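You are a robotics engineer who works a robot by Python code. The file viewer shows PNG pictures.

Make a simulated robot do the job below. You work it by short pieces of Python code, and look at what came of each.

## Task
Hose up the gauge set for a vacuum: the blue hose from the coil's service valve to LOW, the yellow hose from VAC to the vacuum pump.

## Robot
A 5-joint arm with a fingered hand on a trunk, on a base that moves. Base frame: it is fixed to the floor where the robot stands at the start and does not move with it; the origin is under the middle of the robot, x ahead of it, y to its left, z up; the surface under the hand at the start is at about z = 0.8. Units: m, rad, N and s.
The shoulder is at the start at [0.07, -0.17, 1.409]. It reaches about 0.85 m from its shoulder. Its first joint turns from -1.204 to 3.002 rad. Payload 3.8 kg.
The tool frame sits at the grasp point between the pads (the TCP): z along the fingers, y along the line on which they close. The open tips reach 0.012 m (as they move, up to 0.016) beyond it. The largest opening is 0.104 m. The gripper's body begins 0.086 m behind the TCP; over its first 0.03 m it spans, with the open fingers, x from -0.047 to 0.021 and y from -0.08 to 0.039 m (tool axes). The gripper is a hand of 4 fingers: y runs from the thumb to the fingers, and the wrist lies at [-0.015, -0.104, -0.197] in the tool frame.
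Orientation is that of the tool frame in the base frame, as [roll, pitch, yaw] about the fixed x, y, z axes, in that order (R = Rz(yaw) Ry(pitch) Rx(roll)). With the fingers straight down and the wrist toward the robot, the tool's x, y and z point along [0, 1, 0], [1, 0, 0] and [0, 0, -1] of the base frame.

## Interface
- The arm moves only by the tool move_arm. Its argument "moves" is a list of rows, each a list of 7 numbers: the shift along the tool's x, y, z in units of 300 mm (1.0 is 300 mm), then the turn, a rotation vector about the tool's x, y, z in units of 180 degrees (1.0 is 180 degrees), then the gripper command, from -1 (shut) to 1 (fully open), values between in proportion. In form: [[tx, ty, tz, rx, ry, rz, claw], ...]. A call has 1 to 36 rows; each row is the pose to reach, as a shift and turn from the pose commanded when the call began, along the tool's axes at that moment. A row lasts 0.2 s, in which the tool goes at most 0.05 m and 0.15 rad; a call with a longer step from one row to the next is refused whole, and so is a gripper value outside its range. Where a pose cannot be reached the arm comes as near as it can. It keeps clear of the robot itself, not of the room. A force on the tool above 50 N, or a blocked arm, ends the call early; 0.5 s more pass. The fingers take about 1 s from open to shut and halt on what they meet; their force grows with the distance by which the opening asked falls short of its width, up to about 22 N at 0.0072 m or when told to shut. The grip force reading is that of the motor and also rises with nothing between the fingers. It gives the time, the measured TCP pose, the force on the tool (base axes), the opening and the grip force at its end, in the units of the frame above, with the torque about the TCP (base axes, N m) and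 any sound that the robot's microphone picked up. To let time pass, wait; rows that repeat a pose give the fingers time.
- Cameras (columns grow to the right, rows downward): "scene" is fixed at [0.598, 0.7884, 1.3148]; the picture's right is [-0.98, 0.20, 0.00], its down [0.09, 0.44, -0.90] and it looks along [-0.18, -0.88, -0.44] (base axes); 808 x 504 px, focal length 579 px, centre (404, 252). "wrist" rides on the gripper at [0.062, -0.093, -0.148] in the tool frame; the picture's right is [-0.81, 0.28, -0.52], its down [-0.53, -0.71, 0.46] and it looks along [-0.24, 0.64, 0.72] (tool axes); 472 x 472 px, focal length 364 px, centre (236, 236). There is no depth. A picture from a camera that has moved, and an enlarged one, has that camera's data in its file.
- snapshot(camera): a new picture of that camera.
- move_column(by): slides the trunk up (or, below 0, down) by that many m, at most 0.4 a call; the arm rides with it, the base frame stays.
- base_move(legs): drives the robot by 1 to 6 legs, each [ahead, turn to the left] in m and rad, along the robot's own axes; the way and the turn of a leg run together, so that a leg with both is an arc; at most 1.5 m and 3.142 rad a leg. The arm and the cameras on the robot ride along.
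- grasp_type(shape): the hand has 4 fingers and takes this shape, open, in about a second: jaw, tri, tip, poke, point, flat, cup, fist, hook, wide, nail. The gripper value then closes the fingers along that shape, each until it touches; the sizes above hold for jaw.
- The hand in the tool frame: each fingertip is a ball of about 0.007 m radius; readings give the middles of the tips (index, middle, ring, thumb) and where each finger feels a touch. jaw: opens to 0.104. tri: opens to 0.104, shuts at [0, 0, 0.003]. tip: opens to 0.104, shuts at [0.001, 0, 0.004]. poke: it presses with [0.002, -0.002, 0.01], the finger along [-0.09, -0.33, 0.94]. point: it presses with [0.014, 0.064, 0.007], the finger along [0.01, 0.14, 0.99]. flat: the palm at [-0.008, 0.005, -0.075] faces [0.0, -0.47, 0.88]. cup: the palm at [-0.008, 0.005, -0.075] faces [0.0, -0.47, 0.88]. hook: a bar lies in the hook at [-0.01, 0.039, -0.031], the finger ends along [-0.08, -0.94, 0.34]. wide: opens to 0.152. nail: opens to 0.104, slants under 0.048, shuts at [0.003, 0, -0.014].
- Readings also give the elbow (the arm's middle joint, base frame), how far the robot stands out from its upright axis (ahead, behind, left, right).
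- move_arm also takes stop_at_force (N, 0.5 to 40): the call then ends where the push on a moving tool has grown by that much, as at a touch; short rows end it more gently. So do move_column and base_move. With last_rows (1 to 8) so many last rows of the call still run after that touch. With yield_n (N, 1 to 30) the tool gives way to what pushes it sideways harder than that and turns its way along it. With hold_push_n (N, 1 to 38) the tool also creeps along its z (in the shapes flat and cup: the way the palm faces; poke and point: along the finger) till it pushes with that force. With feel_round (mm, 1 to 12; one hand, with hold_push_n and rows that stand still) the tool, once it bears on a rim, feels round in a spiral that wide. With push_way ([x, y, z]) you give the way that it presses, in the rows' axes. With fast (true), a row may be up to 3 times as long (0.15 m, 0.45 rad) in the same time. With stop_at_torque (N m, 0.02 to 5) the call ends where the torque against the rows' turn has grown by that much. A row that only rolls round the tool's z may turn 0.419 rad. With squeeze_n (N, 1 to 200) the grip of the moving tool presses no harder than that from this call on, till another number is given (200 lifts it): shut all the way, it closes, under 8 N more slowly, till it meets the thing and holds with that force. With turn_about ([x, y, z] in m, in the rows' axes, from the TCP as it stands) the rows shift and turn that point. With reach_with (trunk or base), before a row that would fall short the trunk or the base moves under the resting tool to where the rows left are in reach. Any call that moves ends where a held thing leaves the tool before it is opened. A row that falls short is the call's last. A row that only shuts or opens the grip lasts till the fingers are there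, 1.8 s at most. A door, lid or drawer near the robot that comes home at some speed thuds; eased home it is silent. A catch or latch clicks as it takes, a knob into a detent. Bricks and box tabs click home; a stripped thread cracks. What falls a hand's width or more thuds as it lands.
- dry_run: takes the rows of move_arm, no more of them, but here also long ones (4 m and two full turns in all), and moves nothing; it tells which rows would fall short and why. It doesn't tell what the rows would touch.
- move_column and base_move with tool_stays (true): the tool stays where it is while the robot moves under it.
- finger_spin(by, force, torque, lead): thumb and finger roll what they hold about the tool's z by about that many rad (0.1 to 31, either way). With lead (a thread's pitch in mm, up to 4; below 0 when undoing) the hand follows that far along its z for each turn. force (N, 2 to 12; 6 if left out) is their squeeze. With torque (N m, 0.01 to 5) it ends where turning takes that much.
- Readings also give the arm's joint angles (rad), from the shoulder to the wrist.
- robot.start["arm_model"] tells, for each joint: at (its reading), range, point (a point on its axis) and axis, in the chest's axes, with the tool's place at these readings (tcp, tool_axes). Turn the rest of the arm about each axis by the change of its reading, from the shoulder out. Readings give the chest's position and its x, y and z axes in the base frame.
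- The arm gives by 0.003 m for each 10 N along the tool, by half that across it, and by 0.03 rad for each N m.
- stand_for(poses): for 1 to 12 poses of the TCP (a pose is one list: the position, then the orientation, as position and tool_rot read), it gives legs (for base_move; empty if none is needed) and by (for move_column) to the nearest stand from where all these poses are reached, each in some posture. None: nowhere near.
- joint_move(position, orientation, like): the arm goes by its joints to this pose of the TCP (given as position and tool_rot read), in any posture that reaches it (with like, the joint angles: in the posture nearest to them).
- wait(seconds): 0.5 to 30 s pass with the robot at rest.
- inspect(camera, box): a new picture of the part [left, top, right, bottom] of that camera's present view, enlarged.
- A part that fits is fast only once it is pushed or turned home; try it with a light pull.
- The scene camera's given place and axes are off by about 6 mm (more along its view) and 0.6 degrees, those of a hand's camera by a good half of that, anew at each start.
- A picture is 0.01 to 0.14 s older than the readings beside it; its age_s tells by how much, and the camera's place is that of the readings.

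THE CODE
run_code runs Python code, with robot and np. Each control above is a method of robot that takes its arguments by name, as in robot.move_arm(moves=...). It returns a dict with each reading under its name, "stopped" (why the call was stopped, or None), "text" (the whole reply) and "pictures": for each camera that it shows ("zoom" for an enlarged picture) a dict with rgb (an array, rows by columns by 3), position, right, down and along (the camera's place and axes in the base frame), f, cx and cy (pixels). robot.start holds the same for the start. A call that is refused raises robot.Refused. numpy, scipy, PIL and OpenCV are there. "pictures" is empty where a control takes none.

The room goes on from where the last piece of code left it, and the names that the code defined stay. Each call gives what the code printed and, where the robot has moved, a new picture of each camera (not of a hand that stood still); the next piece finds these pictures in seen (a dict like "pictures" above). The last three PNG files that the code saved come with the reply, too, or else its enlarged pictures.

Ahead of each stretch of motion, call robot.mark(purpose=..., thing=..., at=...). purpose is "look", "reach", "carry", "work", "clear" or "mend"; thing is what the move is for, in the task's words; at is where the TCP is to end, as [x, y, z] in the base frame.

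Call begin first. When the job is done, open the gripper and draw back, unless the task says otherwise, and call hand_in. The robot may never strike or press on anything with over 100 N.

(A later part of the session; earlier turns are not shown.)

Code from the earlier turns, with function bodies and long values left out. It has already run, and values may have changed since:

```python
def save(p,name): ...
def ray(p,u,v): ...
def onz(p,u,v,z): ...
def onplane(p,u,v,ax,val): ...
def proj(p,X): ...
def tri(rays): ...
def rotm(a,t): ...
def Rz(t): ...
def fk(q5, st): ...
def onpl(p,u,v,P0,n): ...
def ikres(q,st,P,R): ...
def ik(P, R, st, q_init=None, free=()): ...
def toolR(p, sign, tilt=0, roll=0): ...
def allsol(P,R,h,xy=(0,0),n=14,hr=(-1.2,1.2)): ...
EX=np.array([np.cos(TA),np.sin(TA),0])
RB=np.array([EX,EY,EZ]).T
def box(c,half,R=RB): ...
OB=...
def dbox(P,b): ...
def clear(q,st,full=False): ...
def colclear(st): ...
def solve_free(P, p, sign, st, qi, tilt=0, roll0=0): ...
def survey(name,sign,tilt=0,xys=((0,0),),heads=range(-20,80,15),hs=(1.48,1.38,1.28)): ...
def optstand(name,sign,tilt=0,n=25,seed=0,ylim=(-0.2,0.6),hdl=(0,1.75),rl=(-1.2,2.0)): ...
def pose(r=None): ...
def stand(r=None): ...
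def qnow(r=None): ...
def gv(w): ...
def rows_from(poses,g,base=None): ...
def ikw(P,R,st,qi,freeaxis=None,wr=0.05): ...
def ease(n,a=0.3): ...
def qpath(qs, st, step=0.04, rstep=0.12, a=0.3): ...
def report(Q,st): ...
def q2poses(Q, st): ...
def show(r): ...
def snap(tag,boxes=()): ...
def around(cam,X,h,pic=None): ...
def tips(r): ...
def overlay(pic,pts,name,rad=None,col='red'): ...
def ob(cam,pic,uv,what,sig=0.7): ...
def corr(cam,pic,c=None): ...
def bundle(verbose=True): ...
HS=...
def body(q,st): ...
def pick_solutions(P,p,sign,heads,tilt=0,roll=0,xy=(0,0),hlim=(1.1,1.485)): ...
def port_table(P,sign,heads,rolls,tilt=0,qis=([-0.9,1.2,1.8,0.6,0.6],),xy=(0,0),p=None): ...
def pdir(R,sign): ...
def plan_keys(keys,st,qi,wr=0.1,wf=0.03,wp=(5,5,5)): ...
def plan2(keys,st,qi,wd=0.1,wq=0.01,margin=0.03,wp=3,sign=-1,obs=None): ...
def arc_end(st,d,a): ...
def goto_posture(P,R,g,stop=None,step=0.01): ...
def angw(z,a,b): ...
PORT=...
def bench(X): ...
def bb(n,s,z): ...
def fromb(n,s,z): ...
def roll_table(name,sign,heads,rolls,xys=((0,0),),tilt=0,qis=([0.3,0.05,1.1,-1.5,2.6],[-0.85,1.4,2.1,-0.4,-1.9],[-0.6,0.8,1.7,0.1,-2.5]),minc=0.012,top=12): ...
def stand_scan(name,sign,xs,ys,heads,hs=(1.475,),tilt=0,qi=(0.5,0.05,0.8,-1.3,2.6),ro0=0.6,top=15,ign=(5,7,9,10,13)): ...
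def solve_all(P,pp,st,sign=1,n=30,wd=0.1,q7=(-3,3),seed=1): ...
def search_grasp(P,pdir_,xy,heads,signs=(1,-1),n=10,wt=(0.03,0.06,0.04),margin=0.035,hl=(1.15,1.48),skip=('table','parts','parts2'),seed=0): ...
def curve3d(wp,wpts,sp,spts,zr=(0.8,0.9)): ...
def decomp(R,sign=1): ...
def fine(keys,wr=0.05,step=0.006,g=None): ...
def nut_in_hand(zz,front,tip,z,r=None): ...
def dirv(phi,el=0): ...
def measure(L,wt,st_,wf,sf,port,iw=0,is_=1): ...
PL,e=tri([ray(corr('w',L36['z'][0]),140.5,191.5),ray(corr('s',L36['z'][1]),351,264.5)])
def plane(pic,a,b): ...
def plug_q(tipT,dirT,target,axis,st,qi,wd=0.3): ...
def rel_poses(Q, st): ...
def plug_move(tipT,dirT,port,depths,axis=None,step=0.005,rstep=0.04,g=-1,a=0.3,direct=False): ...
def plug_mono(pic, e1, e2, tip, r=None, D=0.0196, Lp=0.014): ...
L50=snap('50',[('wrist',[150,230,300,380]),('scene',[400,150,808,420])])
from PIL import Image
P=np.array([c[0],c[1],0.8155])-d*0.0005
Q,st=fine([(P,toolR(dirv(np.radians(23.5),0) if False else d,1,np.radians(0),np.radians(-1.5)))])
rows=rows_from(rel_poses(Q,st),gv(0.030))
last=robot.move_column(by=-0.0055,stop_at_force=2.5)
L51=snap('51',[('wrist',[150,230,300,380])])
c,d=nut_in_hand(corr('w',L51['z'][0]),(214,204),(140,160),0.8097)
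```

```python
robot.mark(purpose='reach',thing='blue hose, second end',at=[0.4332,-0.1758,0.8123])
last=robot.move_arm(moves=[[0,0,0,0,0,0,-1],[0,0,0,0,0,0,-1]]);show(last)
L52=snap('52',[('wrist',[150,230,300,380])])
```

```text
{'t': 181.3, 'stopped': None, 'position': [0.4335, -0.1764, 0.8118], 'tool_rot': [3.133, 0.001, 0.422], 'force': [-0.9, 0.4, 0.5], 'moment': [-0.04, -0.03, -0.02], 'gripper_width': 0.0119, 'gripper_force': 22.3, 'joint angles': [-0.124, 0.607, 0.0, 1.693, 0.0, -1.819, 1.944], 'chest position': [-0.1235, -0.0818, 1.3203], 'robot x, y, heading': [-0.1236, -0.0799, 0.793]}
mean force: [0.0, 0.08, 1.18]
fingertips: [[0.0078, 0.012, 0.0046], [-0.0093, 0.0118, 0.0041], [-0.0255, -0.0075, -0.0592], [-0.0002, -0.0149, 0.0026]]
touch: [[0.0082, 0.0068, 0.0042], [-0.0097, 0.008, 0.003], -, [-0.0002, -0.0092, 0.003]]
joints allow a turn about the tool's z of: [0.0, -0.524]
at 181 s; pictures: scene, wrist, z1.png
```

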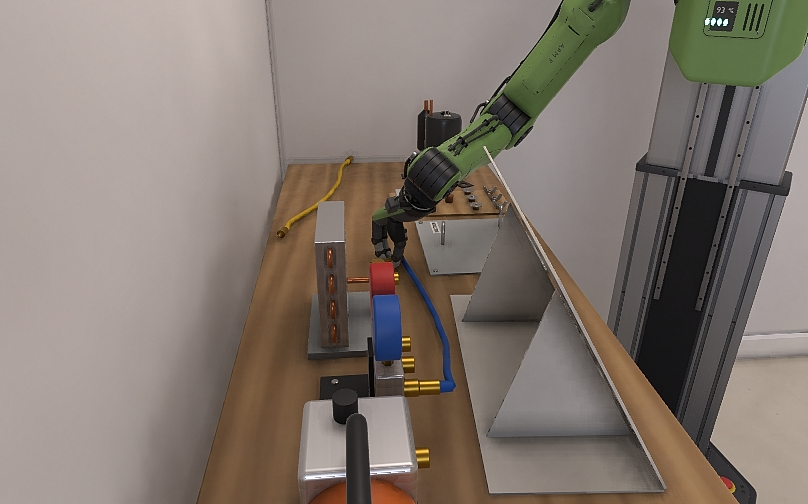

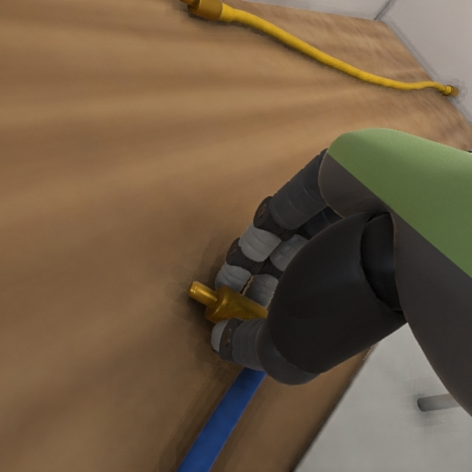

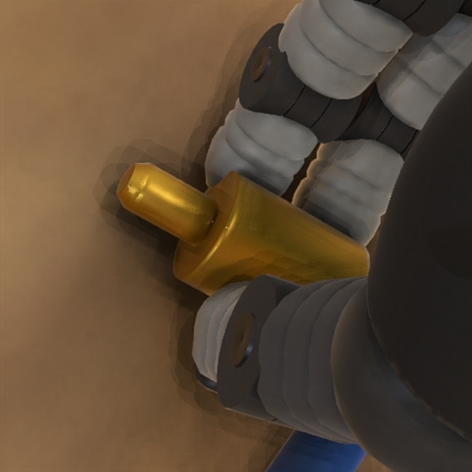

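```python
Fr=plug_mono(corr('w',L52['z'][0]),(233,172),(176,275),(128,184),D=0.0178)
st0=stand();st1=np.array([*st0[:3],1.483])
print(PORT)
tipT=np.array([0.026,-0.001,0.003]);dirT=np.array([1.,0,0])
for dd in (-0.02,0,0.014):
    q,ro,e=solve_free(PORT['SV']+EX*(dd-0.026),EX,1,st1,np.array([0.34,0.26,0.98,-1.58,2.35]),0,0.3)
    print(dd,q.round(3),np.degrees(ro).round(1),e,clear(q,st1,True))
print(HS)
print(OB)
```

```text
front [ 0.4431 -0.1715  0.8068] in tool [ 0.0108 -0.0006  0.005 ]
  dir [0.87 0.49 0.07] in tool [ 0.99 -0.09 -0.07]
  dir [ 0.87  0.13 -0.47] in tool [0.85 0.23 0.48]
{'SV': array([0.4505, 0.0016, 0.8705]), 'HIGH': array([0.4689, 0.1753, 0.8697]), 'VAC': array([0.4733, 0.2204, 0.8703]), 'LOW': array([0.4776, 0.2627, 0.8695]), 'PUMP': array([0.4903, 0.373 , 0.8712])}
-0.02 [ 0.252  0.23   1.126 -1.625  2.382] 18.3 4.91004167289691e-14 {'panel': (0.01, 19), 'valve': (0.051, 9)}
0 [ 0.313  0.247  1.027 -1.593  2.36 ] 17.7 1.2856242884873346e-11 {'panel': (0.02, 18), 'coil': (0.056, 3), 'valve': (0.034, 12)}
0.014 [ 0.358  0.259  0.951 -1.564  2.344] 17.4 5.534459074496032e-11 {'panel': (0.026, 18), 'coil': (0.05, 3), 'valve': (0.021, 12)}
[[-0.015 -0.104 -0.197  0.048]
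 [-0.015 -0.085 -0.172  0.036]
 [-0.015 -0.068 -0.148  0.037]
 [ 0.064 -0.097 -0.153  0.018]
 [ 0.066 -0.103 -0.16   0.018]
 [ 0.003 -0.03  -0.105  0.021]
 [-0.026 -0.03  -0.105  0.021]
 [ 0.006  0.015 -0.08   0.018]
 [-0.029  0.015 -0.08   0.018]
 [ 0.012  0.04  -0.035  0.009]
 [-0.01   0.045 -0.037  0.009]
 [ 0.    -0.035 -0.075  0.016]
 [ 0.    -0.035 -0.03   0.009]
 [-0.028  0.025 -0.04   0.009]]
{'panel': (array([0.2694, 0.1847, 0.9342]), array([0.15 , 0.21 , 0.003]), array([[ 0.4926,  0.1714, -0.8532],
       [-0.0857,  0.9852,  0.1485],
       [ 0.866 ,  0.    ,  0.5   ]])), 'coil': (array([0.5509, 0.0104, 0.8915]), array([0.021 , 0.086 , 0.0915]), array([[ 0.9949,  0.101 ,  0.    ],
       [-0.101 ,  0.9949,  0.    ],
       [ 0.    ,  0.    ,  1.    ]])), 'gauge': (array([0.5133, 0.2193, 0.8935]), array([0.0215, 0.073 , 0.0935]), array([[ 0.9949,  0.101 ,  0.    ],
       [-0.101 ,  0.9949,  0.    ],
       [ 0.    ,  0.    ,  1.    ]])), 'pump': (array([0.5657, 0.424 , 0.851 ]), array([0.05 , 0.121, 0.051]), array([[ 0.9949,  0.101 ,  0.    ],
       [-0.101 ,  0.9949,  0.    ],
       [ 0.    ,  0.    ,  1.    ]])), 'handle': (array([0.5666, 0.4325, 0.9325]), array([0.012 , 0.1125, 0.0325]), array([[ 0.9949,  0.101 ,  0.    ],
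       [-0.101 ,  0.9949,  0.    ],
       [ 0.    ,  0.    ,  1.    ]])), 'comp': (array([ 0.205, -0.665,  0.883]), array([0.047, 0.049, 0.083]), array([[ 0.9949,  0.101 ,  0.    ],
       [-0.101 ,  0.9949,  0.    ],
       [ 0.    ,  0.    ,  1.    ]])), 'wall': (array([ 0.7315, -0.8647,  1.201 ]), array([0.1, 2. , 2. ]), array([[ 0.9949,  0.101 ,  0.    ],
       [-0.101 ,  0.9949,  0.    ],
       [ 0.    ,  0.    ,  1.    ]])), 'wall2': (array([ 0.602 , -0.9721,  1.201 ]), array([2. , 0.1, 2. ]), array([[ 0.9949,  0.101 ,  0.    ],
       [-0.101 ,  0.9949,  0.    ],
       [ 0.    ,  0.    ,  1.    ]])), 'table': (array([0.4179, 0.0718, 0.775 ]), array([0.2885, 0.9   , 0.026 ]), array([[ 0.9949,  0.101 ,  0.    ],
       [-0.101 ,  0.9949,  0.    ],
       [ 0.    ,  0.    ,  1.    ]])), 'floor': (array([ 0. ,  0. , -0.5]), array([3. , 3. , 0.5]), array([[ 0.9949,  0.101 ,  0.    ],
       [-0.101 ,  0.9949,  0.    ],
       [ 0.    ,  0.    ,  1.    ]])), 'gus1': (array([0.3066, 0.0493, 0.8977]), array([0.105, 0.002, 0.02 ]), array([[-0.2857,  0.1714, -0.9428],
       [ 0.0497,  0.9852,  0.1641],
       [ 0.957 ,  0.    , -0.29  ]])), 'gus2': (array([0.3477, 0.2971, 0.8977]), array([0.105, 0.002, 0.02 ]), array([[-0.2857,  0.1714, -0.9428],
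       [ 0.0497,  0.9852,  0.1641],
       [ 0.957 ,  0.    , -0.29  ]])), 'valve': (array([ 0.4824, -0.0007,  0.852 ]), array([0.016, 0.016, 0.052]), array([[ 0.9949,  0.101 ,  0.    ],
       [-0.101 ,  0.9949,  0.    ],
       [ 0.    ,  0.    ,  1.    ]])), 'coilbase': (array([0.5268, 0.0108, 0.807 ]), array([0.067, 0.086, 0.007]), array([[ 0.9949,  0.101 ,  0.    ],
       [-0.101 ,  0.9949,  0.    ],
       [ 0.    ,  0.    ,  1.    ]])), 'stud': (array([ 0.3125, -0.2383,  0.8285]), array([0.005 , 0.0055, 0.0285]), array([[ 0.9949,  0.101 ,  0.    ],
       [-0.101 ,  0.9949,  0.    ],
       [ 0.    ,  0.    ,  1.    ]])), 'legFR': (array([ 0.0783, -0.7631,  0.375 ]), array([0.02 , 0.02 , 0.375]), array([[ 0.9949,  0.101 ,  0.    ],
       [-0.101 ,  0.9949,  0.    ],
       [ 0.    ,  0.    ,  1.    ]])), 'accum': (array([ 0.24 , -0.725,  0.9  ]), array([0.025, 0.025, 0.097]), array([[ 0.9949,  0.101 ,  0.    ],
       [-0.101 ,  0.9949,  0.    ],
       [ 0.    ,  0.    ,  1.    ]])), 'parts': (array([ 0.3209, -0.4623,  0.8185]), array([0.044 , 0.0575, 0.0185]), array([[ 0.9949,  0.101 ,  0.    ],
       [-0.101 ,  0.9949,  0.    ],
       [ 0.    ,  0.    ,  1.    ]])), 'parts2': (array([ 0.1737, -0.4524,  0.812 ]), array([0.0785, 0.0525, 0.012 ]), array([[ 0.9949,  0.101 ,  0.    ],
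       [-0.101 ,  0.9949,  0.    ],
       [ 0.    ,  0.    ,  1.    ]])), 'stud2': (array([ 0.1624, -0.311 ,  0.8285]), array([0.005 , 0.005 , 0.0285]), array([[ 0.9949,  0.101 ,  0.    ],
       [-0.101 ,  0.9949,  0.    ],
       [ 0.    ,  0.    ,  1.    ]])), 'stud3': (array([ 0.1799, -0.1389,  0.8285]), array([0.005 , 0.01  , 0.0285]), array([[ 0.9949,  0.101 ,  0.    ],
       [-0.101 ,  0.9949,  0.    ],
       [ 0.    ,  0.    ,  1.    ]]))}
at 181 s; pictures: none, as the robot has not moved
```

```python
qe,ro,e=solve_free(PORT['SV']+EX*(-0.012-0.025)+np.array([0,0,0.003]),EX,1,st1,np.array([0.34,0.26,0.98,-1.58,2.35]),0,0.3)
print(qe,clear(qe,st1,True))
q0=qnow()
for t in np.linspace(0,1,9):
    q=q0+(qe-q0)*t;p,R,_=fk(q,st1);print(round(t,2),p,bench(p+R@tipT).round(3),{k:float(v) for k,v in decomp(R).items()},clear(q,st1,True))
```

```text
[ 0.2765  0.2386  1.0963 -1.6244  2.3721] {'panel': (0.016, 19), 'valve': (0.044, 9)}
0.0 [ 0.4337 -0.1767  0.9754] [ 0.471 -0.118  0.972] {'phi': 24.1, 'tilt': -0.2, 'roll': -0.5} {}
0.12 [ 0.4358 -0.161   0.9593] [ 0.473 -0.104  0.957] {'phi': 19.7, 'tilt': 1.1, 'roll': 1.9} {}
0.25 [ 0.4367 -0.1431  0.9438] [ 0.473 -0.088  0.942] {'phi': 15.5, 'tilt': 1.9, 'roll': 4.4} {}
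0.38 [ 0.4362 -0.1231  0.9289] [ 0.471 -0.069  0.927] {'phi': 11.4, 'tilt': 2.4, 'roll': 6.9} {}
0.5 [ 0.4345 -0.101   0.9151] [ 0.467 -0.049  0.913] {'phi': 7.5, 'tilt': 2.5, 'roll': 9.4} {'panel': (0.053, 19)}
0.62 [ 0.4314 -0.0769  0.9024] [ 0.462 -0.027  0.901] {'phi': 3.8, 'tilt': 2.3, 'roll': 11.8} {'panel': (0.039, 19), 'valve': (0.052, 12)}
0.75 [ 0.4269 -0.0511  0.8911] [ 0.456 -0.003  0.889] {'phi': 0.4, 'tilt': 1.8, 'roll': 14.0} {'panel': (0.029, 19), 'valve': (0.038, 12)}
0.88 [ 0.421  -0.0236  0.8814] [0.447 0.022 0.879] {'phi': -2.8, 'tilt': 1.0, 'roll': 16.0} {'panel': (0.022, 19), 'valve': (0.039, 12)}
1.0 [0.4136 0.0054 0.8735] [0.437 0.049 0.871] {'phi': -5.8, 'tilt': -0.0, 'roll': 17.9} {'panel': (0.016, 19), 'valve': (0.044, 9)}
at 181 s; pictures: none, as the robot has not moved
```

```python
robot.mark(purpose='carry',thing='blue hose, second end',at=[0.4136,0.0054,0.8735])
last=robot.move_column(by=1.485-stand()[3],stop_at_force=8);show(last)
L53=snap('53',[('wrist',[150,230,300,380])])
```

```text
{'t': 192.0, 'stopped': None, 'position': [0.433, -0.1755, 0.9778], 'tool_rot': [3.13, 0.002, 0.42], 'force': [0.2, 1.4, -0.9], 'moment': [-0.02, -0.03, -0.01], 'gripper_width': 0.0106, 'gripper_force': 21.6, 'joint angles': [-0.124, 0.609, 0.0, 1.703, 0.0, -1.829, 1.944], 'chest position': [-0.1237, -0.0811, 1.4821], 'robot x, y, heading': [-0.1236, -0.0799, 0.793]}
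fingertips: [[0.0068, 0.011, 0.004], [-0.0098, 0.0107, 0.0039], [-0.0248, -0.0041, -0.0659], [-0.001, -0.0148, 0.0036]]
touch: [[0.0065, 0.0066, 0.0031], [-0.009, 0.0066, 0.0036], -, [-0.0011, -0.01, 0.0031]]
at 192 s; pictures: scene, wrist, z1.png
```

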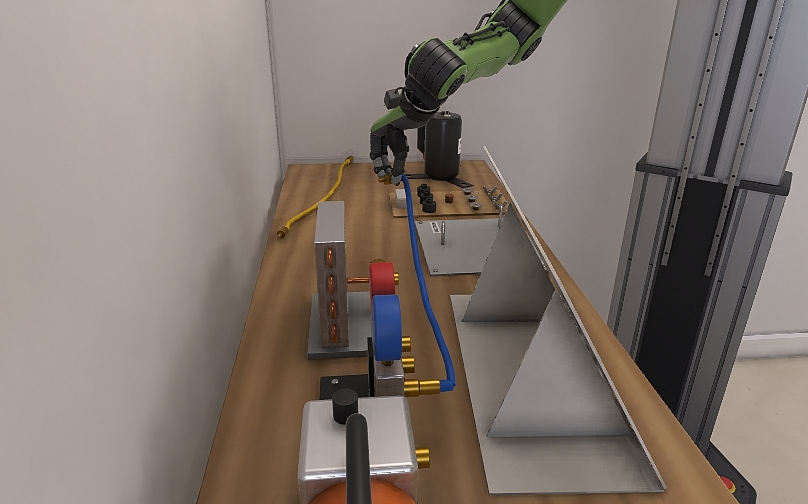

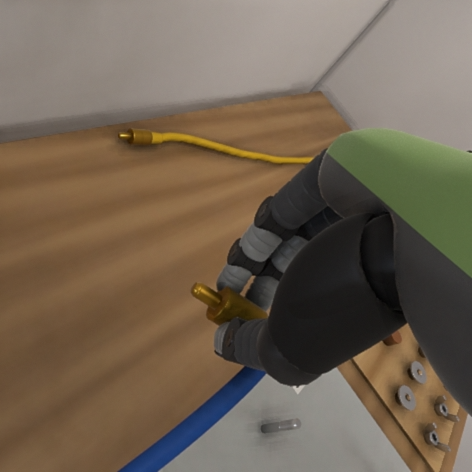

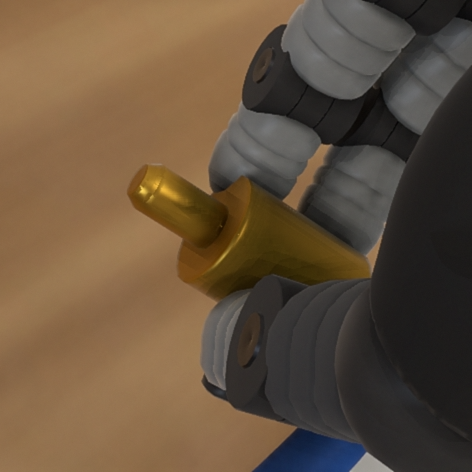

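```python
Fr=plug_mono(corr('w',L53['z'][0]),(246,177),(183,281),(137,183),D=0.0178)
st=stand();print(st)
qm,ro,e=solve_free(fromb(0.418,-0.003,0.892),dirv(np.radians(-2),0),1,st,q0+(qe-q0)*0.75,0,0.3);print(qm,e,clear(qm,st,True))
qe,ro,e=solve_free(PORT['SV']+EX*(-0.013-0.025)+np.array([0,0,0.001]),EX,1,st,qe,0,0.3);print(qe,e,clear(qe,st,True))
Q=qpath([qnow(),qm,qe],st,step=0.016,rstep=0.05);report(Q,st)
rows=rows_from(rel_poses(Q,st),-1);print(robot.dry_run(moves=rows)['text'][:200])
```

```text
front [ 0.4419 -0.1697  0.9756] in tool [ 0.0105 -0.0017  0.0021]
  dir [0.9  0.43 0.06] in tool [ 1.   -0.02 -0.06]
  dir [ 0.9   0.11 -0.42] in tool [0.87 0.27 0.42]
[-0.1237 -0.0811  0.7947  1.4821]
[ 0.1784  0.3153  1.2584 -1.7167  2.2657] 2.297817584142396e-12 {'panel': (0.026, 19), 'valve': (0.047, 12)}
[ 0.274   0.2383  1.0959 -1.6216  2.3728] 1.1004406204359134e-08 {'panel': (0.014, 19), 'valve': (0.045, 9)}
18 rows; end [0.4126 0.0055 0.8715] [ 0.27  0.24  1.1  -1.62  2.37] {'panel': (0.014, 19), 'valve': (0.045, 9)}
every row is in reach
fingertips at the last pose, as now bent (base frame): [[0.419, -0.006, 0.864], [0.402, -0.004, 0.864], [0.386, -0.01, 0.936], [0.414, 0.019, 0.873]]
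at 192 s; pictures: scene, wrist
```

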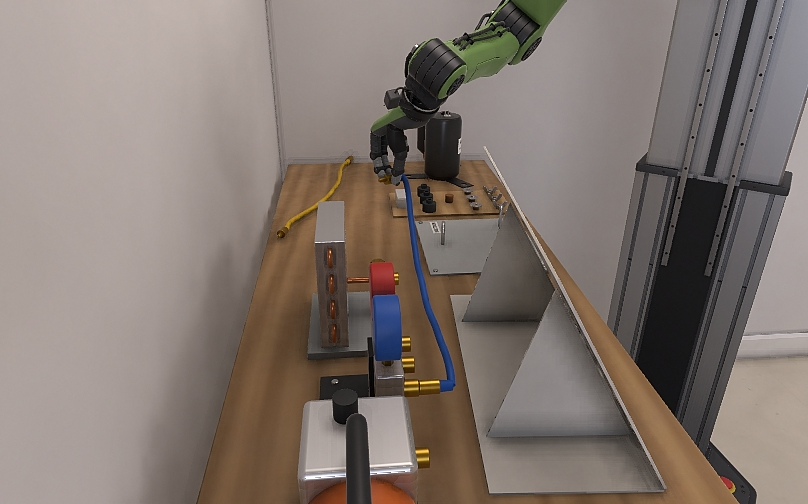

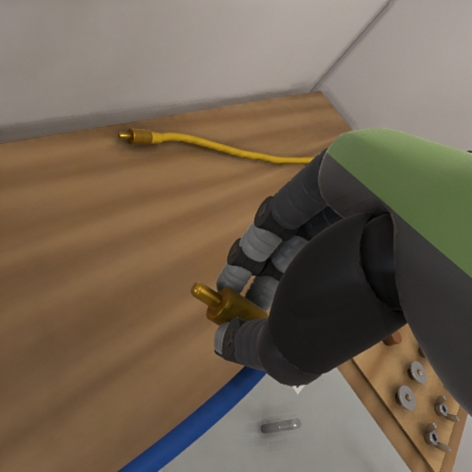

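```python
last=robot.move_arm(moves=rows);show(last)
L54=snap('54',[('wrist',[130,210,290,370]),('scene',around('scene',PORT['SV']-EX*0.012,40)),('scene',[400,60,600,260])])
```

```text
{'t': 195.9, 'stopped': None, 'position': [0.4133, 0.0048, 0.872], 'tool_rot': [-2.829, -0.001, -0.1], 'force': [-0.9, -0.9, 4.5], 'moment': [0.01, -0.03, 0.03], 'gripper_width': 0.0067, 'gripper_force': 22.0, 'joint angles': [0.278, 0.239, 0.0, 1.096, 0.0, -1.625, 2.37], 'chest position': [-0.1244, -0.0811, 1.4809], 'robot x, y, heading': [-0.1236, -0.0799, 0.793]}
fingertips: [[0.0092, 0.0093, 0.0024], [-0.0115, 0.0068, 0.0022], [-0.0248, -0.0041, -0.0659], [0.0076, -0.0069, 0.0019]]
touch: [[0.0069, 0.008, 0.0025], [-0.0062, 0.0053, 0.0023], -, [0.0055, -0.006, 0.0025]]
joints allow a turn about the tool's z of: [0.0, 0.0]
Traceback (most recent call last):
  File "code119", line 2, in <module>
    L54=snap('54',[('wrist',[130,210,290,370]),('scene',around('scene',PORT['SV']-EX*0.012,40)),('scene',[400,60,600,260])])
  File "code14", line 6, in snap
    z=robot.inspect(camera=cam,box=[int(v) for v in b])['pictures']['zoom'];d['z'].append(z);save(z,f'z{i+1}.png')
                                    ~~~^^^
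ValueError: invalid literal for int() with base 10: 'scene'
at 196 s; pictures: scene, wrist, z1.png
```

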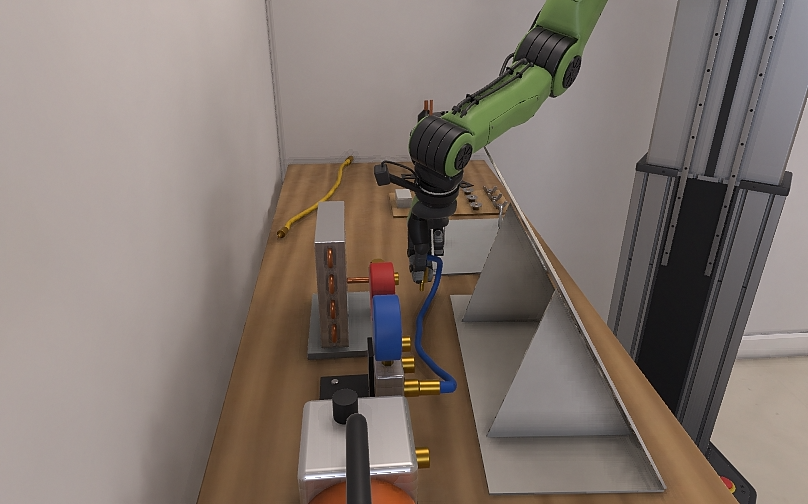

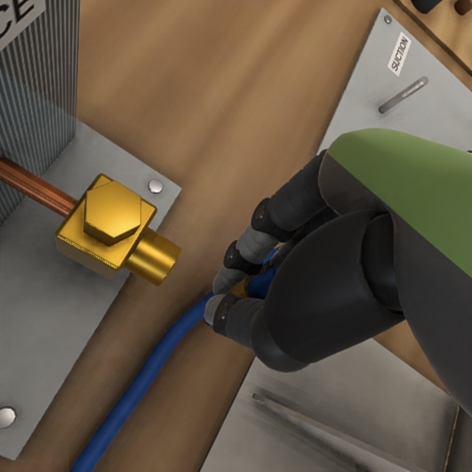

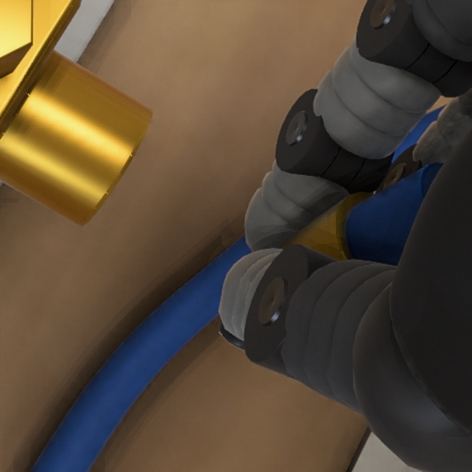

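```python
L54=snap('54',[('scene',[370,220,490,340]),('scene',[350,240,510,400]),('wrist',[170,200,330,360])])
print(last['text'])
```

```text
t: 195.9
position: [0.4133, 0.0048, 0.872]
tool_rot: [-2.829, -0.001, -0.1]
force: [-0.9, -0.9, 4.5]
moment: [0.01, -0.03, 0.03]
gripper_width: 0.0067
gripper_force: 22.0
shape: tri
fingertips: [[0.0092, 0.0093, 0.0024], [-0.0115, 0.0068, 0.0022], [-0.0248, -0.0041, -0.0659], [0.0076, -0.0069, 0.0019]]
touch: [[0.0069, 0.008, 0.0025], [-0.0062, 0.0053, 0.0023], -, [0.0055, -0.006, 0.0025]]
joint angles: [0.278, 0.239, 0.0, 1.096, 0.0, -1.625, 2.37]
elbow: [0.1868, -0.1225, 1.1735]
joints allow a turn about the tool's z of: [0.0, 0.0]
trunk travel left (down, up): [-0.937, 0.003]
robot x, y, heading: [-0.1236, -0.0799, 0.793]
stands out: [0.536, 0.272, 0.309, 0.38]
chest position: [-0.1244, -0.0811, 1.4809]
chest axes: [[0.7004, 0.7137, 0.0003], [-0.7137, 0.7004, 0.0], [-0.0003, -0.0002, 1.0]]
at 196 s; pictures: z1.png, z2.png, z3.png
```

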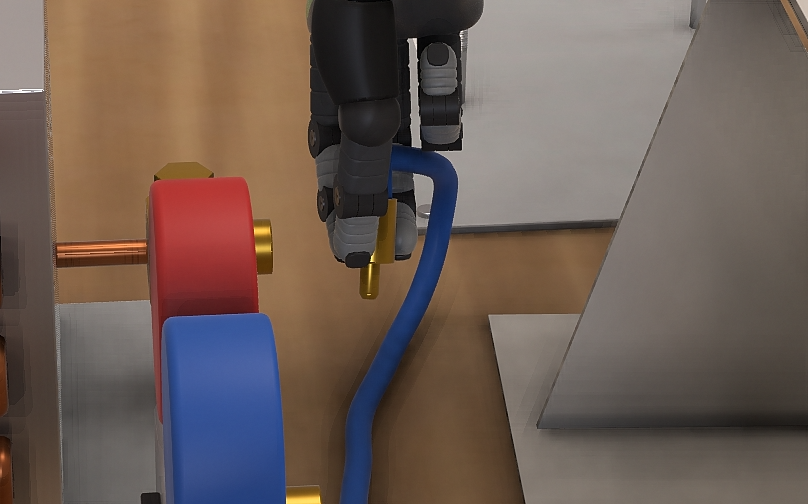

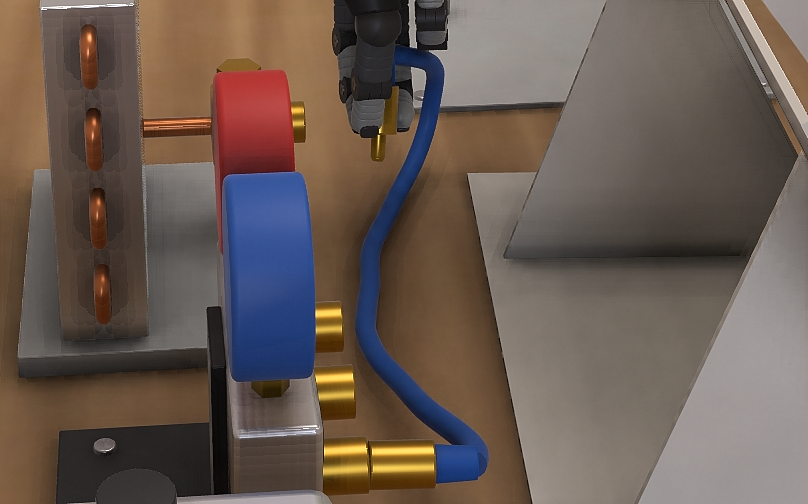

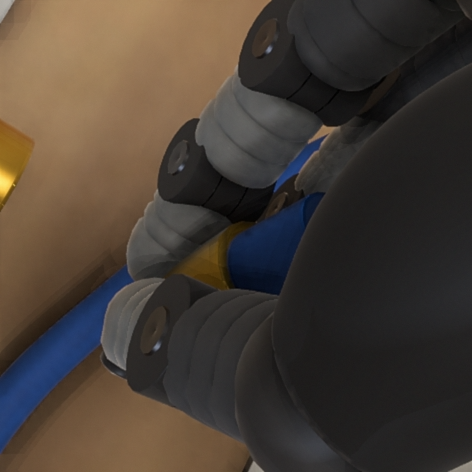

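```python
names=[k for k,v in list(globals().items()) if isinstance(v,dict) and 's' in v and 'r' in v and k.startswith('L')]
print([(k,globals()[k]['r']['t']) for k in names])
from PIL import ImageDraw
def montage(keys,cam,fn,w=404,h=252,cols=4):
    rows_=(len(keys)+cols-1)//cols;M=Image.new('RGB',(w*cols,h*rows_))
    for i,k in enumerate(keys):
        im=Image.fromarray(globals()[k][cam]['rgb']).resize((w,h));ImageDraw.Draw(im).text((5,5),k,fill=(255,0,0));M.paste(im,((i%cols)*w,(i//cols)*h))
    M.save(fn)
montage(names[:16],'s','a.png');montage(names[16:32],'s','b.png');montage(names[32:52],'s','c.png')
```

```text
[('L1', 4.4), ('L2', 6.7), ('L3', 11.0), ('L4', 13.8), ('L5', 15.3), ('L6', 19.0), ('L7', 21.8), ('L8', 22.8), ('L9', 28.7), ('L10', 36.2), ('L11', 41.4), ('L12', 46.6), ('L13', 50.1), ('L14', 53.7), ('L15', 56.3), ('L16', 60.3), ('L17', 66.0), ('L18', 71.2), ('L19', 76.7), ('L20', 84.3), ('L21', 92.4), ('L22', 98.7), ('L23', 105.1), ('L24', 106.8), ('L25', 111.7), ('L26', 116.4), ('L_', 116.4), ('L27', 118.8), ('L28', 121.7), ('L29', 126.6), ('L30', 130.5), ('L31', 132.0), ('L32', 133.3), ('L33', 135.3), ('L34', 138.3), ('L35', 144.1), ('L36', 148.9), ('L37', 150.3), ('L38', 151.9), ('L39', 153.8), ('L40', 155.2), ('L41', 156.1), ('L42', 158.3), ('L43', 160.1), ('L44', 163.6), ('L45', 169.3), ('L46', 171.1), ('L47', 174.3), ('L48', 176.2), ('L49', 177.9), ('L50', 177.9), ('L51', 179.8), ('L52', 181.3), ('L53', 192.0), ('L54', 195.9)]
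at 196 s; pictures: a.png, b.png, c.png
```

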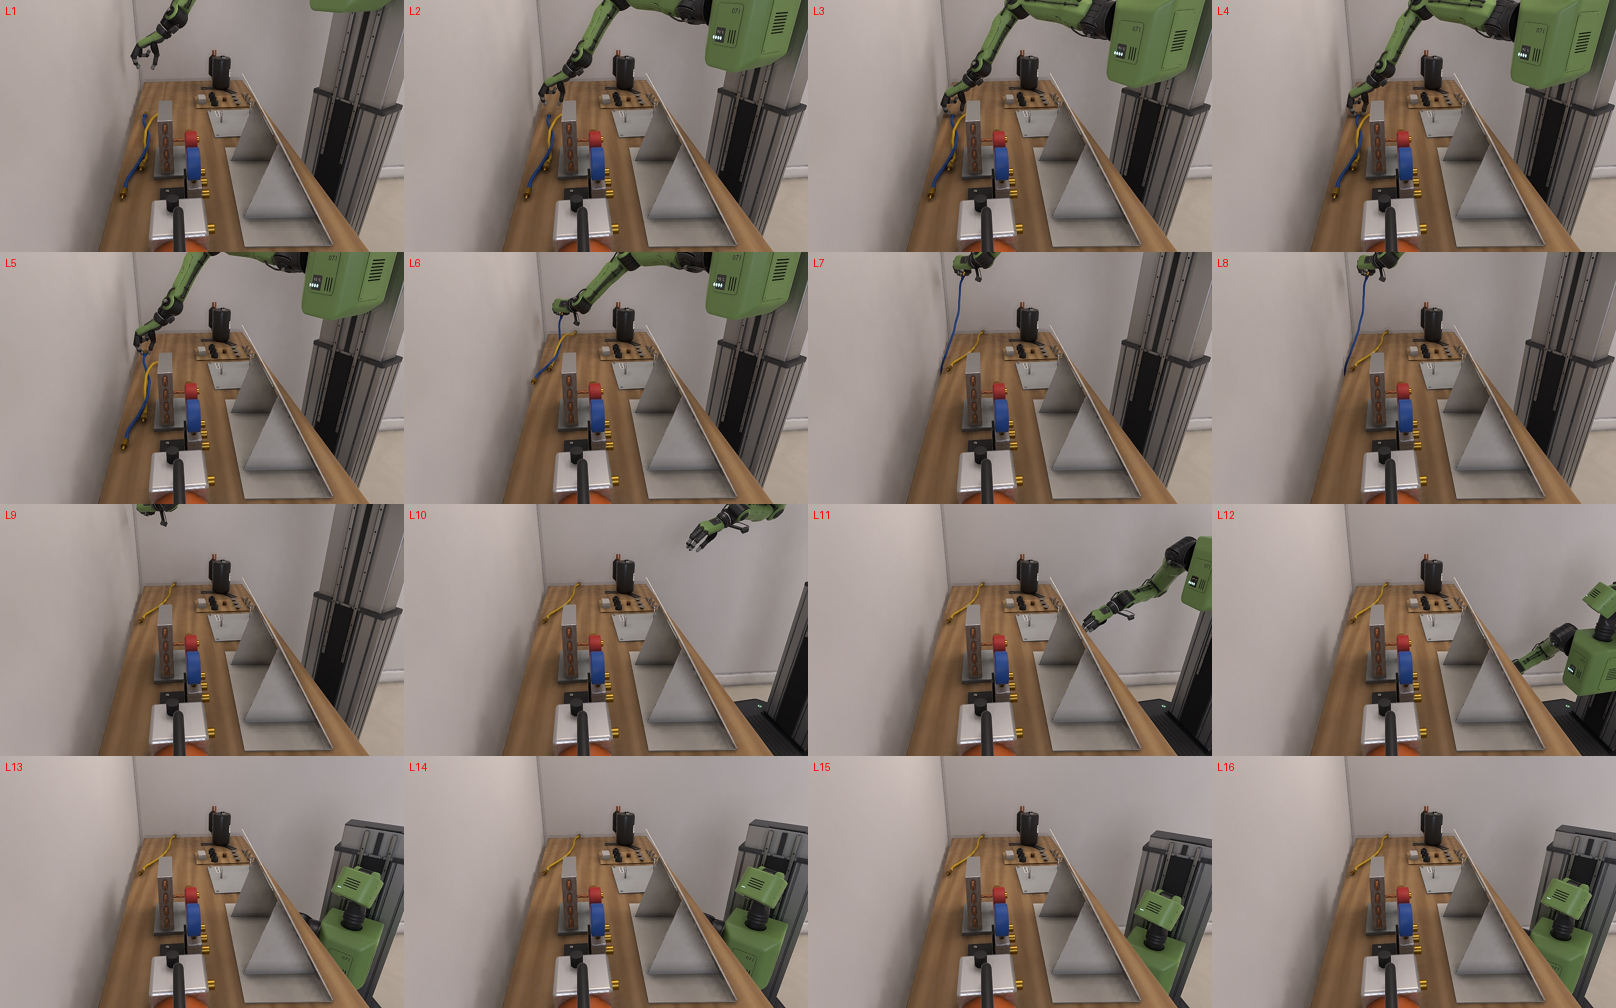

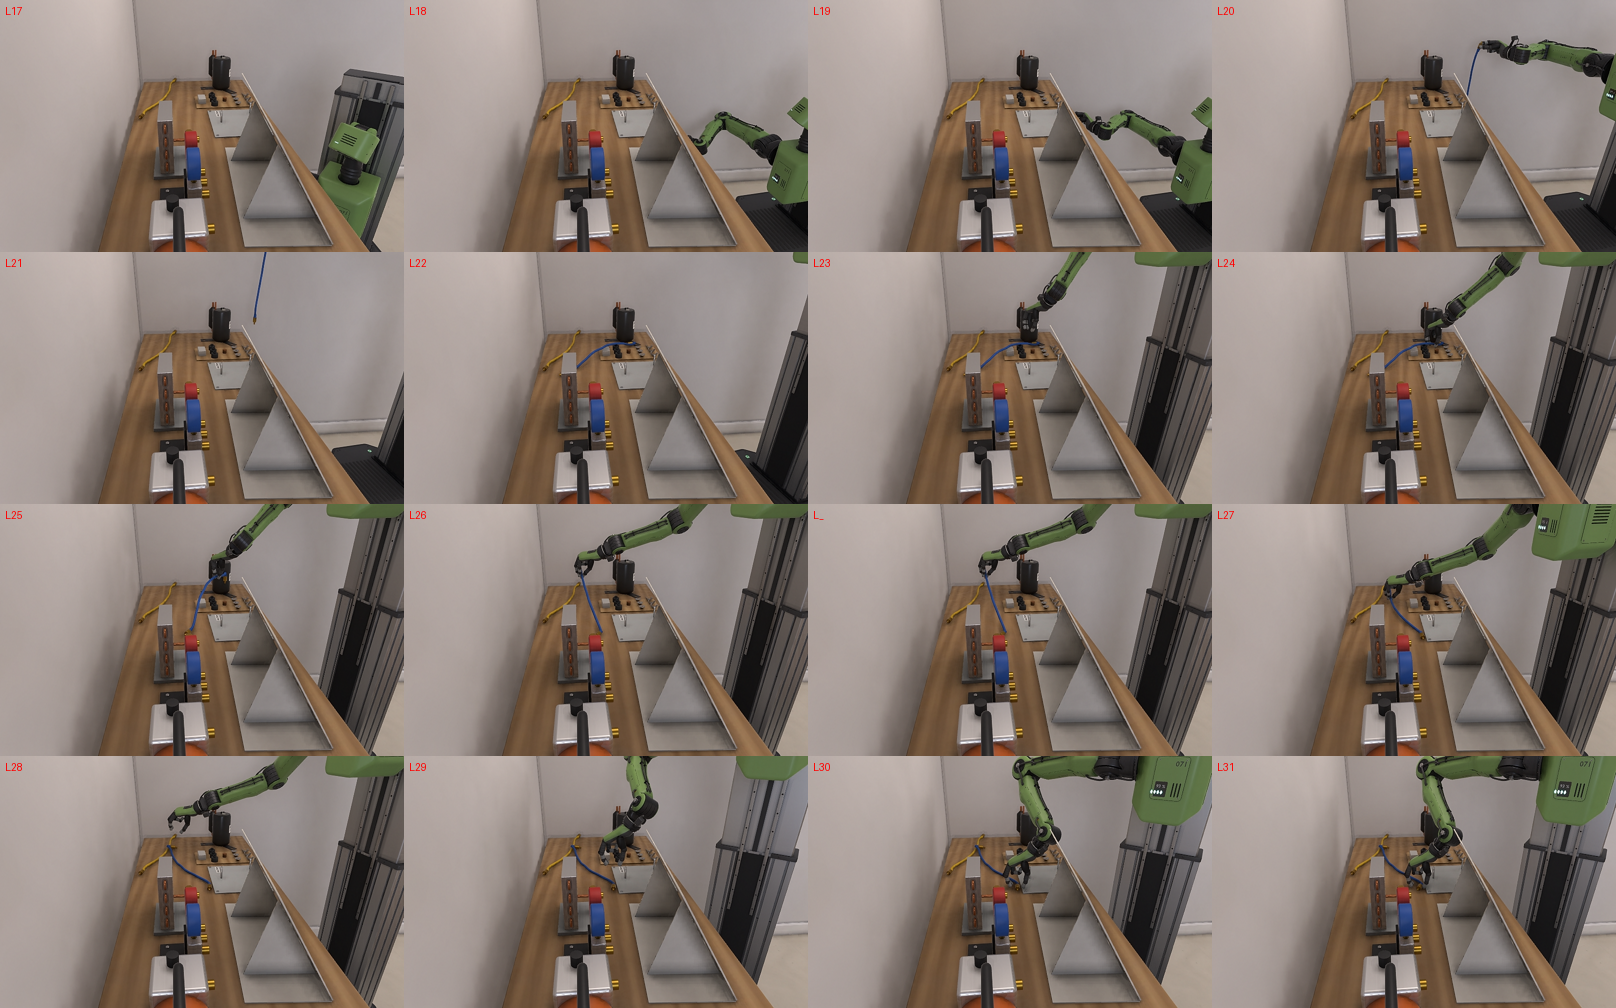

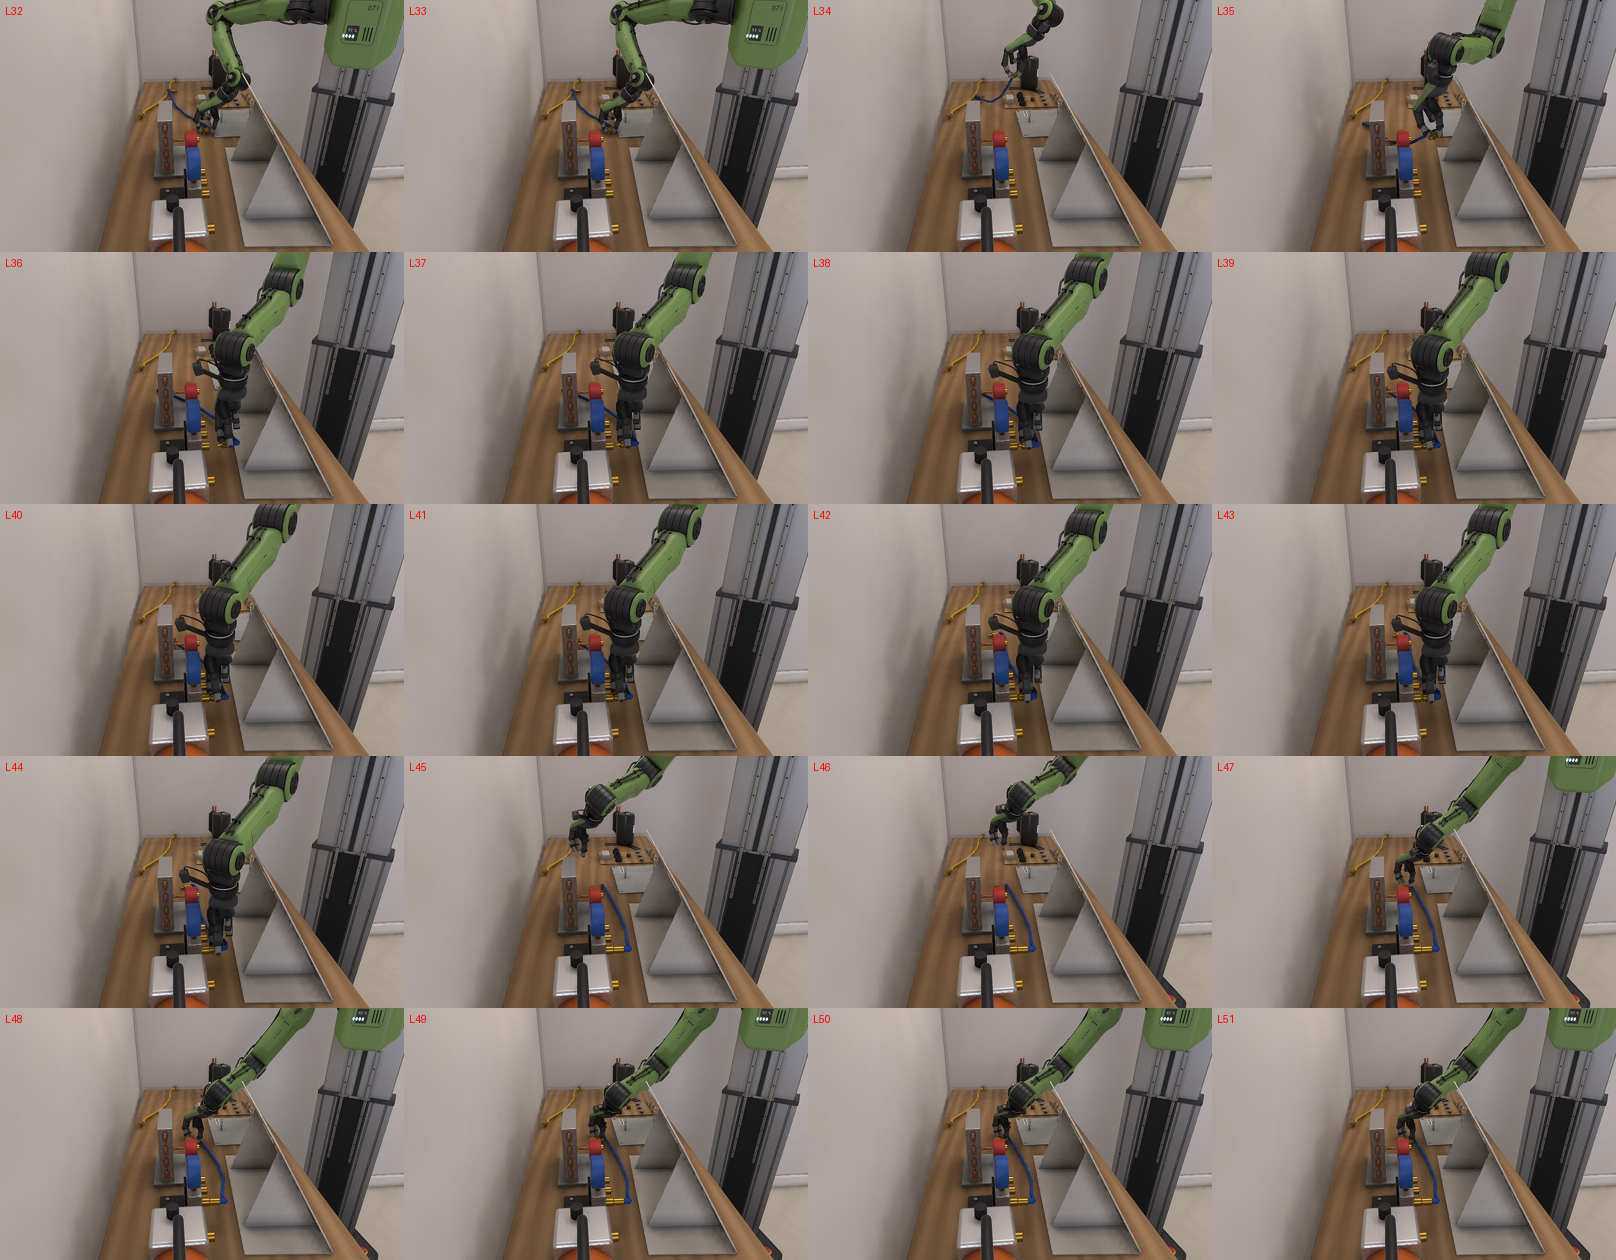

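```python
last=robot.wait(seconds=0.5);show(last)
for k in ['L34','L35','L36','L37','L45','L53']:
    r=globals()[k]['r'];print(k,r['force'],r.get('mean force'),r['position'])
L55=snap('55',[('scene',[395,235,465,305]),('scene',[390,280,490,410])])
```

```text
{'t': 196.4, 'stopped': None, 'position': [0.4134, 0.0049, 0.8719], 'tool_rot': [-2.827, 0.0, -0.098], 'force': [-0.6, -1.2, 3.5], 'moment': [-0.05, 0.0, 0.06], 'gripper_width': 0.0067, 'gripper_force': 21.9, 'joint angles': [0.278, 0.239, 0.0, 1.096, 0.0, -1.623, 2.37], 'chest position': [-0.1243, -0.0812, 1.4809], 'robot x, y, heading': [-0.1236, -0.0799, 0.793]}
mean force: [-0.22, -1.36, 3.77]
fingertips: [[0.0092, 0.0093, 0.0024], [-0.0115, 0.0068, 0.0022], [-0.0248, -0.0041, -0.0659], [0.0076, -0.0069, 0.0019]]
touch: [[0.007, 0.0062, 0.0035], [-0.0072, 0.0053, 0.0034], -, [0.0056, -0.0059, 0.0026]]
L34 [0.1, 0.0, -1.1] None [0.3946, -0.1683, 1.0291]
L35 [0.4, 0.2, -0.4] None [0.4084, 0.1186, 0.945]
L36 [0.4, -0.2, -0.8] None [0.4349, 0.2648, 0.8719]
L37 [0.6, 0.0, -0.2] None [0.4488, 0.2626, 0.8738]
L45 [0.9, -0.1, 0.0] None [0.5065, -0.1486, 0.967]
L53 [0.2, 1.4, -0.9] None [0.433, -0.1755, 0.9778]
at 196 s; pictures: scene, wrist, z1.png, z2.png
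```

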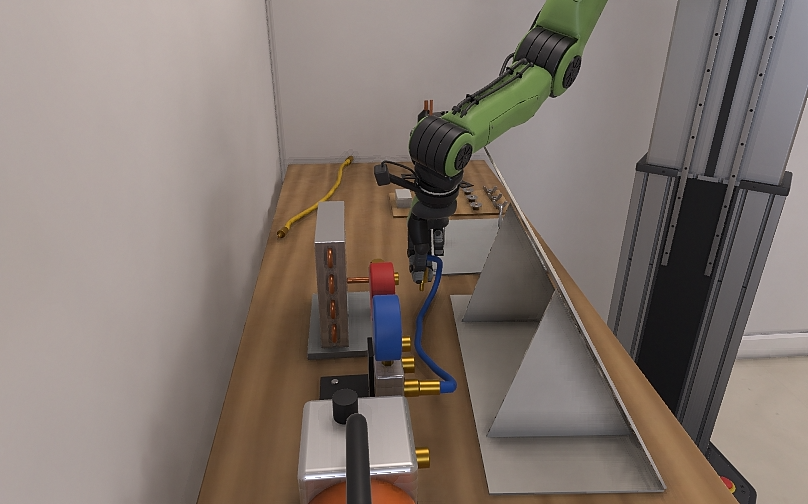

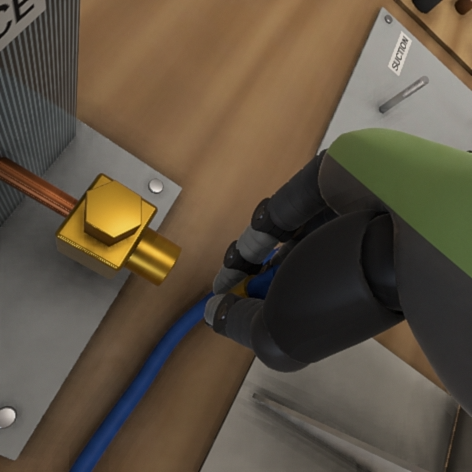

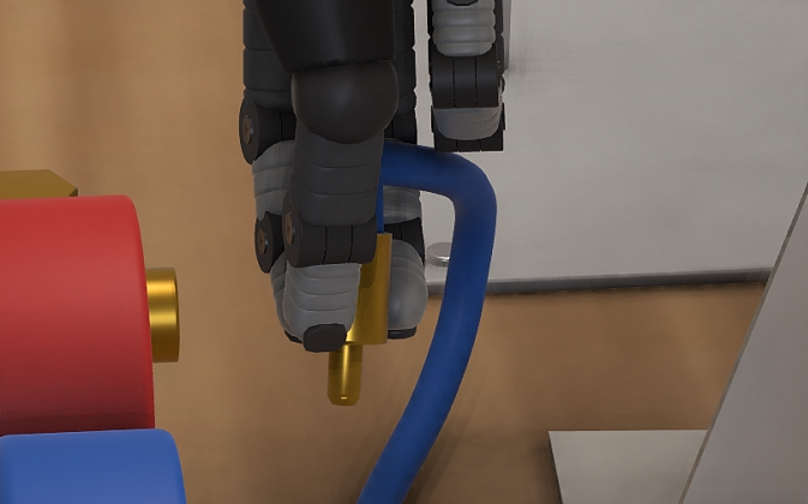

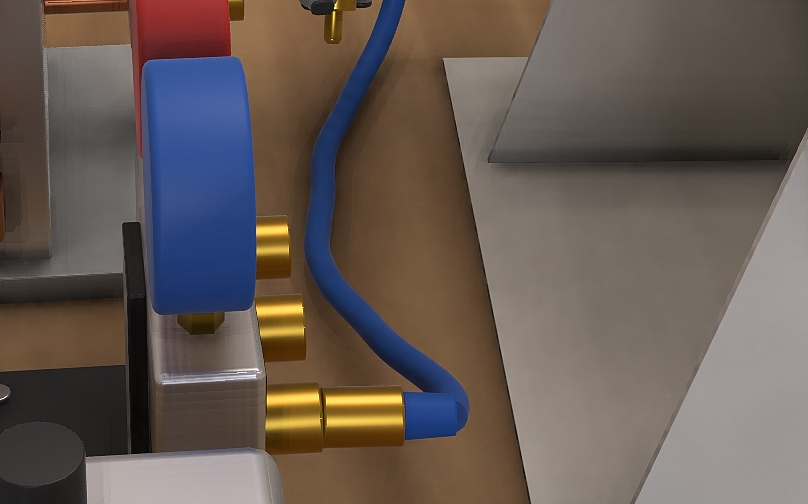

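```python
from scipy.optimize import minimize
import time
# bench coords (n,s,z). boxes from OB
def tob(b): 
    c,h,A=b;return bench(c),h,np.array([bench(a) for a in A.T]).T if False else A
print(RB)
for k in ['gus1','gus2','panel']:
    c,h,A=OB[k]
    print(k,[bench(c+A@(h*np.array(sg))).round(3).tolist() for sg in [(1,1,1),(1,-1,1),(-1,1,1),(-1,-1,1),(1,1,-1),(-1,1,-1)]])
s_=corr('s',L55['s'])
for nm,px,z in [('gus1 foot',(463,321),0.804),('gus2 foot',(487,435),0.804),('plate corner far',(451,295),0.804),('plate corner near',(489,493),0.804),('coilbase',(368,352),0.814)]:
    print(nm,bench(onz(s_,*px,z)).round(3))
print(PL if len(str(PL))<1500 else list(PL))
```

```text
[[ 0.9949  0.101   0.    ]
 [-0.101   0.9949  0.    ]
 [ 0.      0.      1.    ]]
gus1 [[0.251, 0.086, 0.992], [0.25, 0.082, 0.992], [0.311, 0.081, 0.791], [0.311, 0.077, 0.791], [0.289, 0.083, 1.004], [0.35, 0.078, 0.803]]
gus2 [[0.267, 0.336, 0.992], [0.266, 0.332, 0.992], [0.327, 0.332, 0.791], [0.327, 0.328, 0.791], [0.305, 0.334, 1.004], [0.366, 0.329, 0.803]]
panel [[0.336, 0.415, 1.066], [0.307, -0.004, 1.066], [0.187, 0.426, 0.806], [0.157, 0.007, 0.806], [0.342, 0.415, 1.063], [0.192, 0.426, 0.803]]
gus1 foot [0.347 0.077 0.804]
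gus2 foot [0.366 0.327 0.804]
plate corner far [ 0.353 -0.006  0.804]
plate corner near [0.383 0.411 0.804]
coilbase [0.502 0.158 0.814]
[0.4774 0.2644 0.8708]
at 196 s; pictures: none, as the robot has not moved
```

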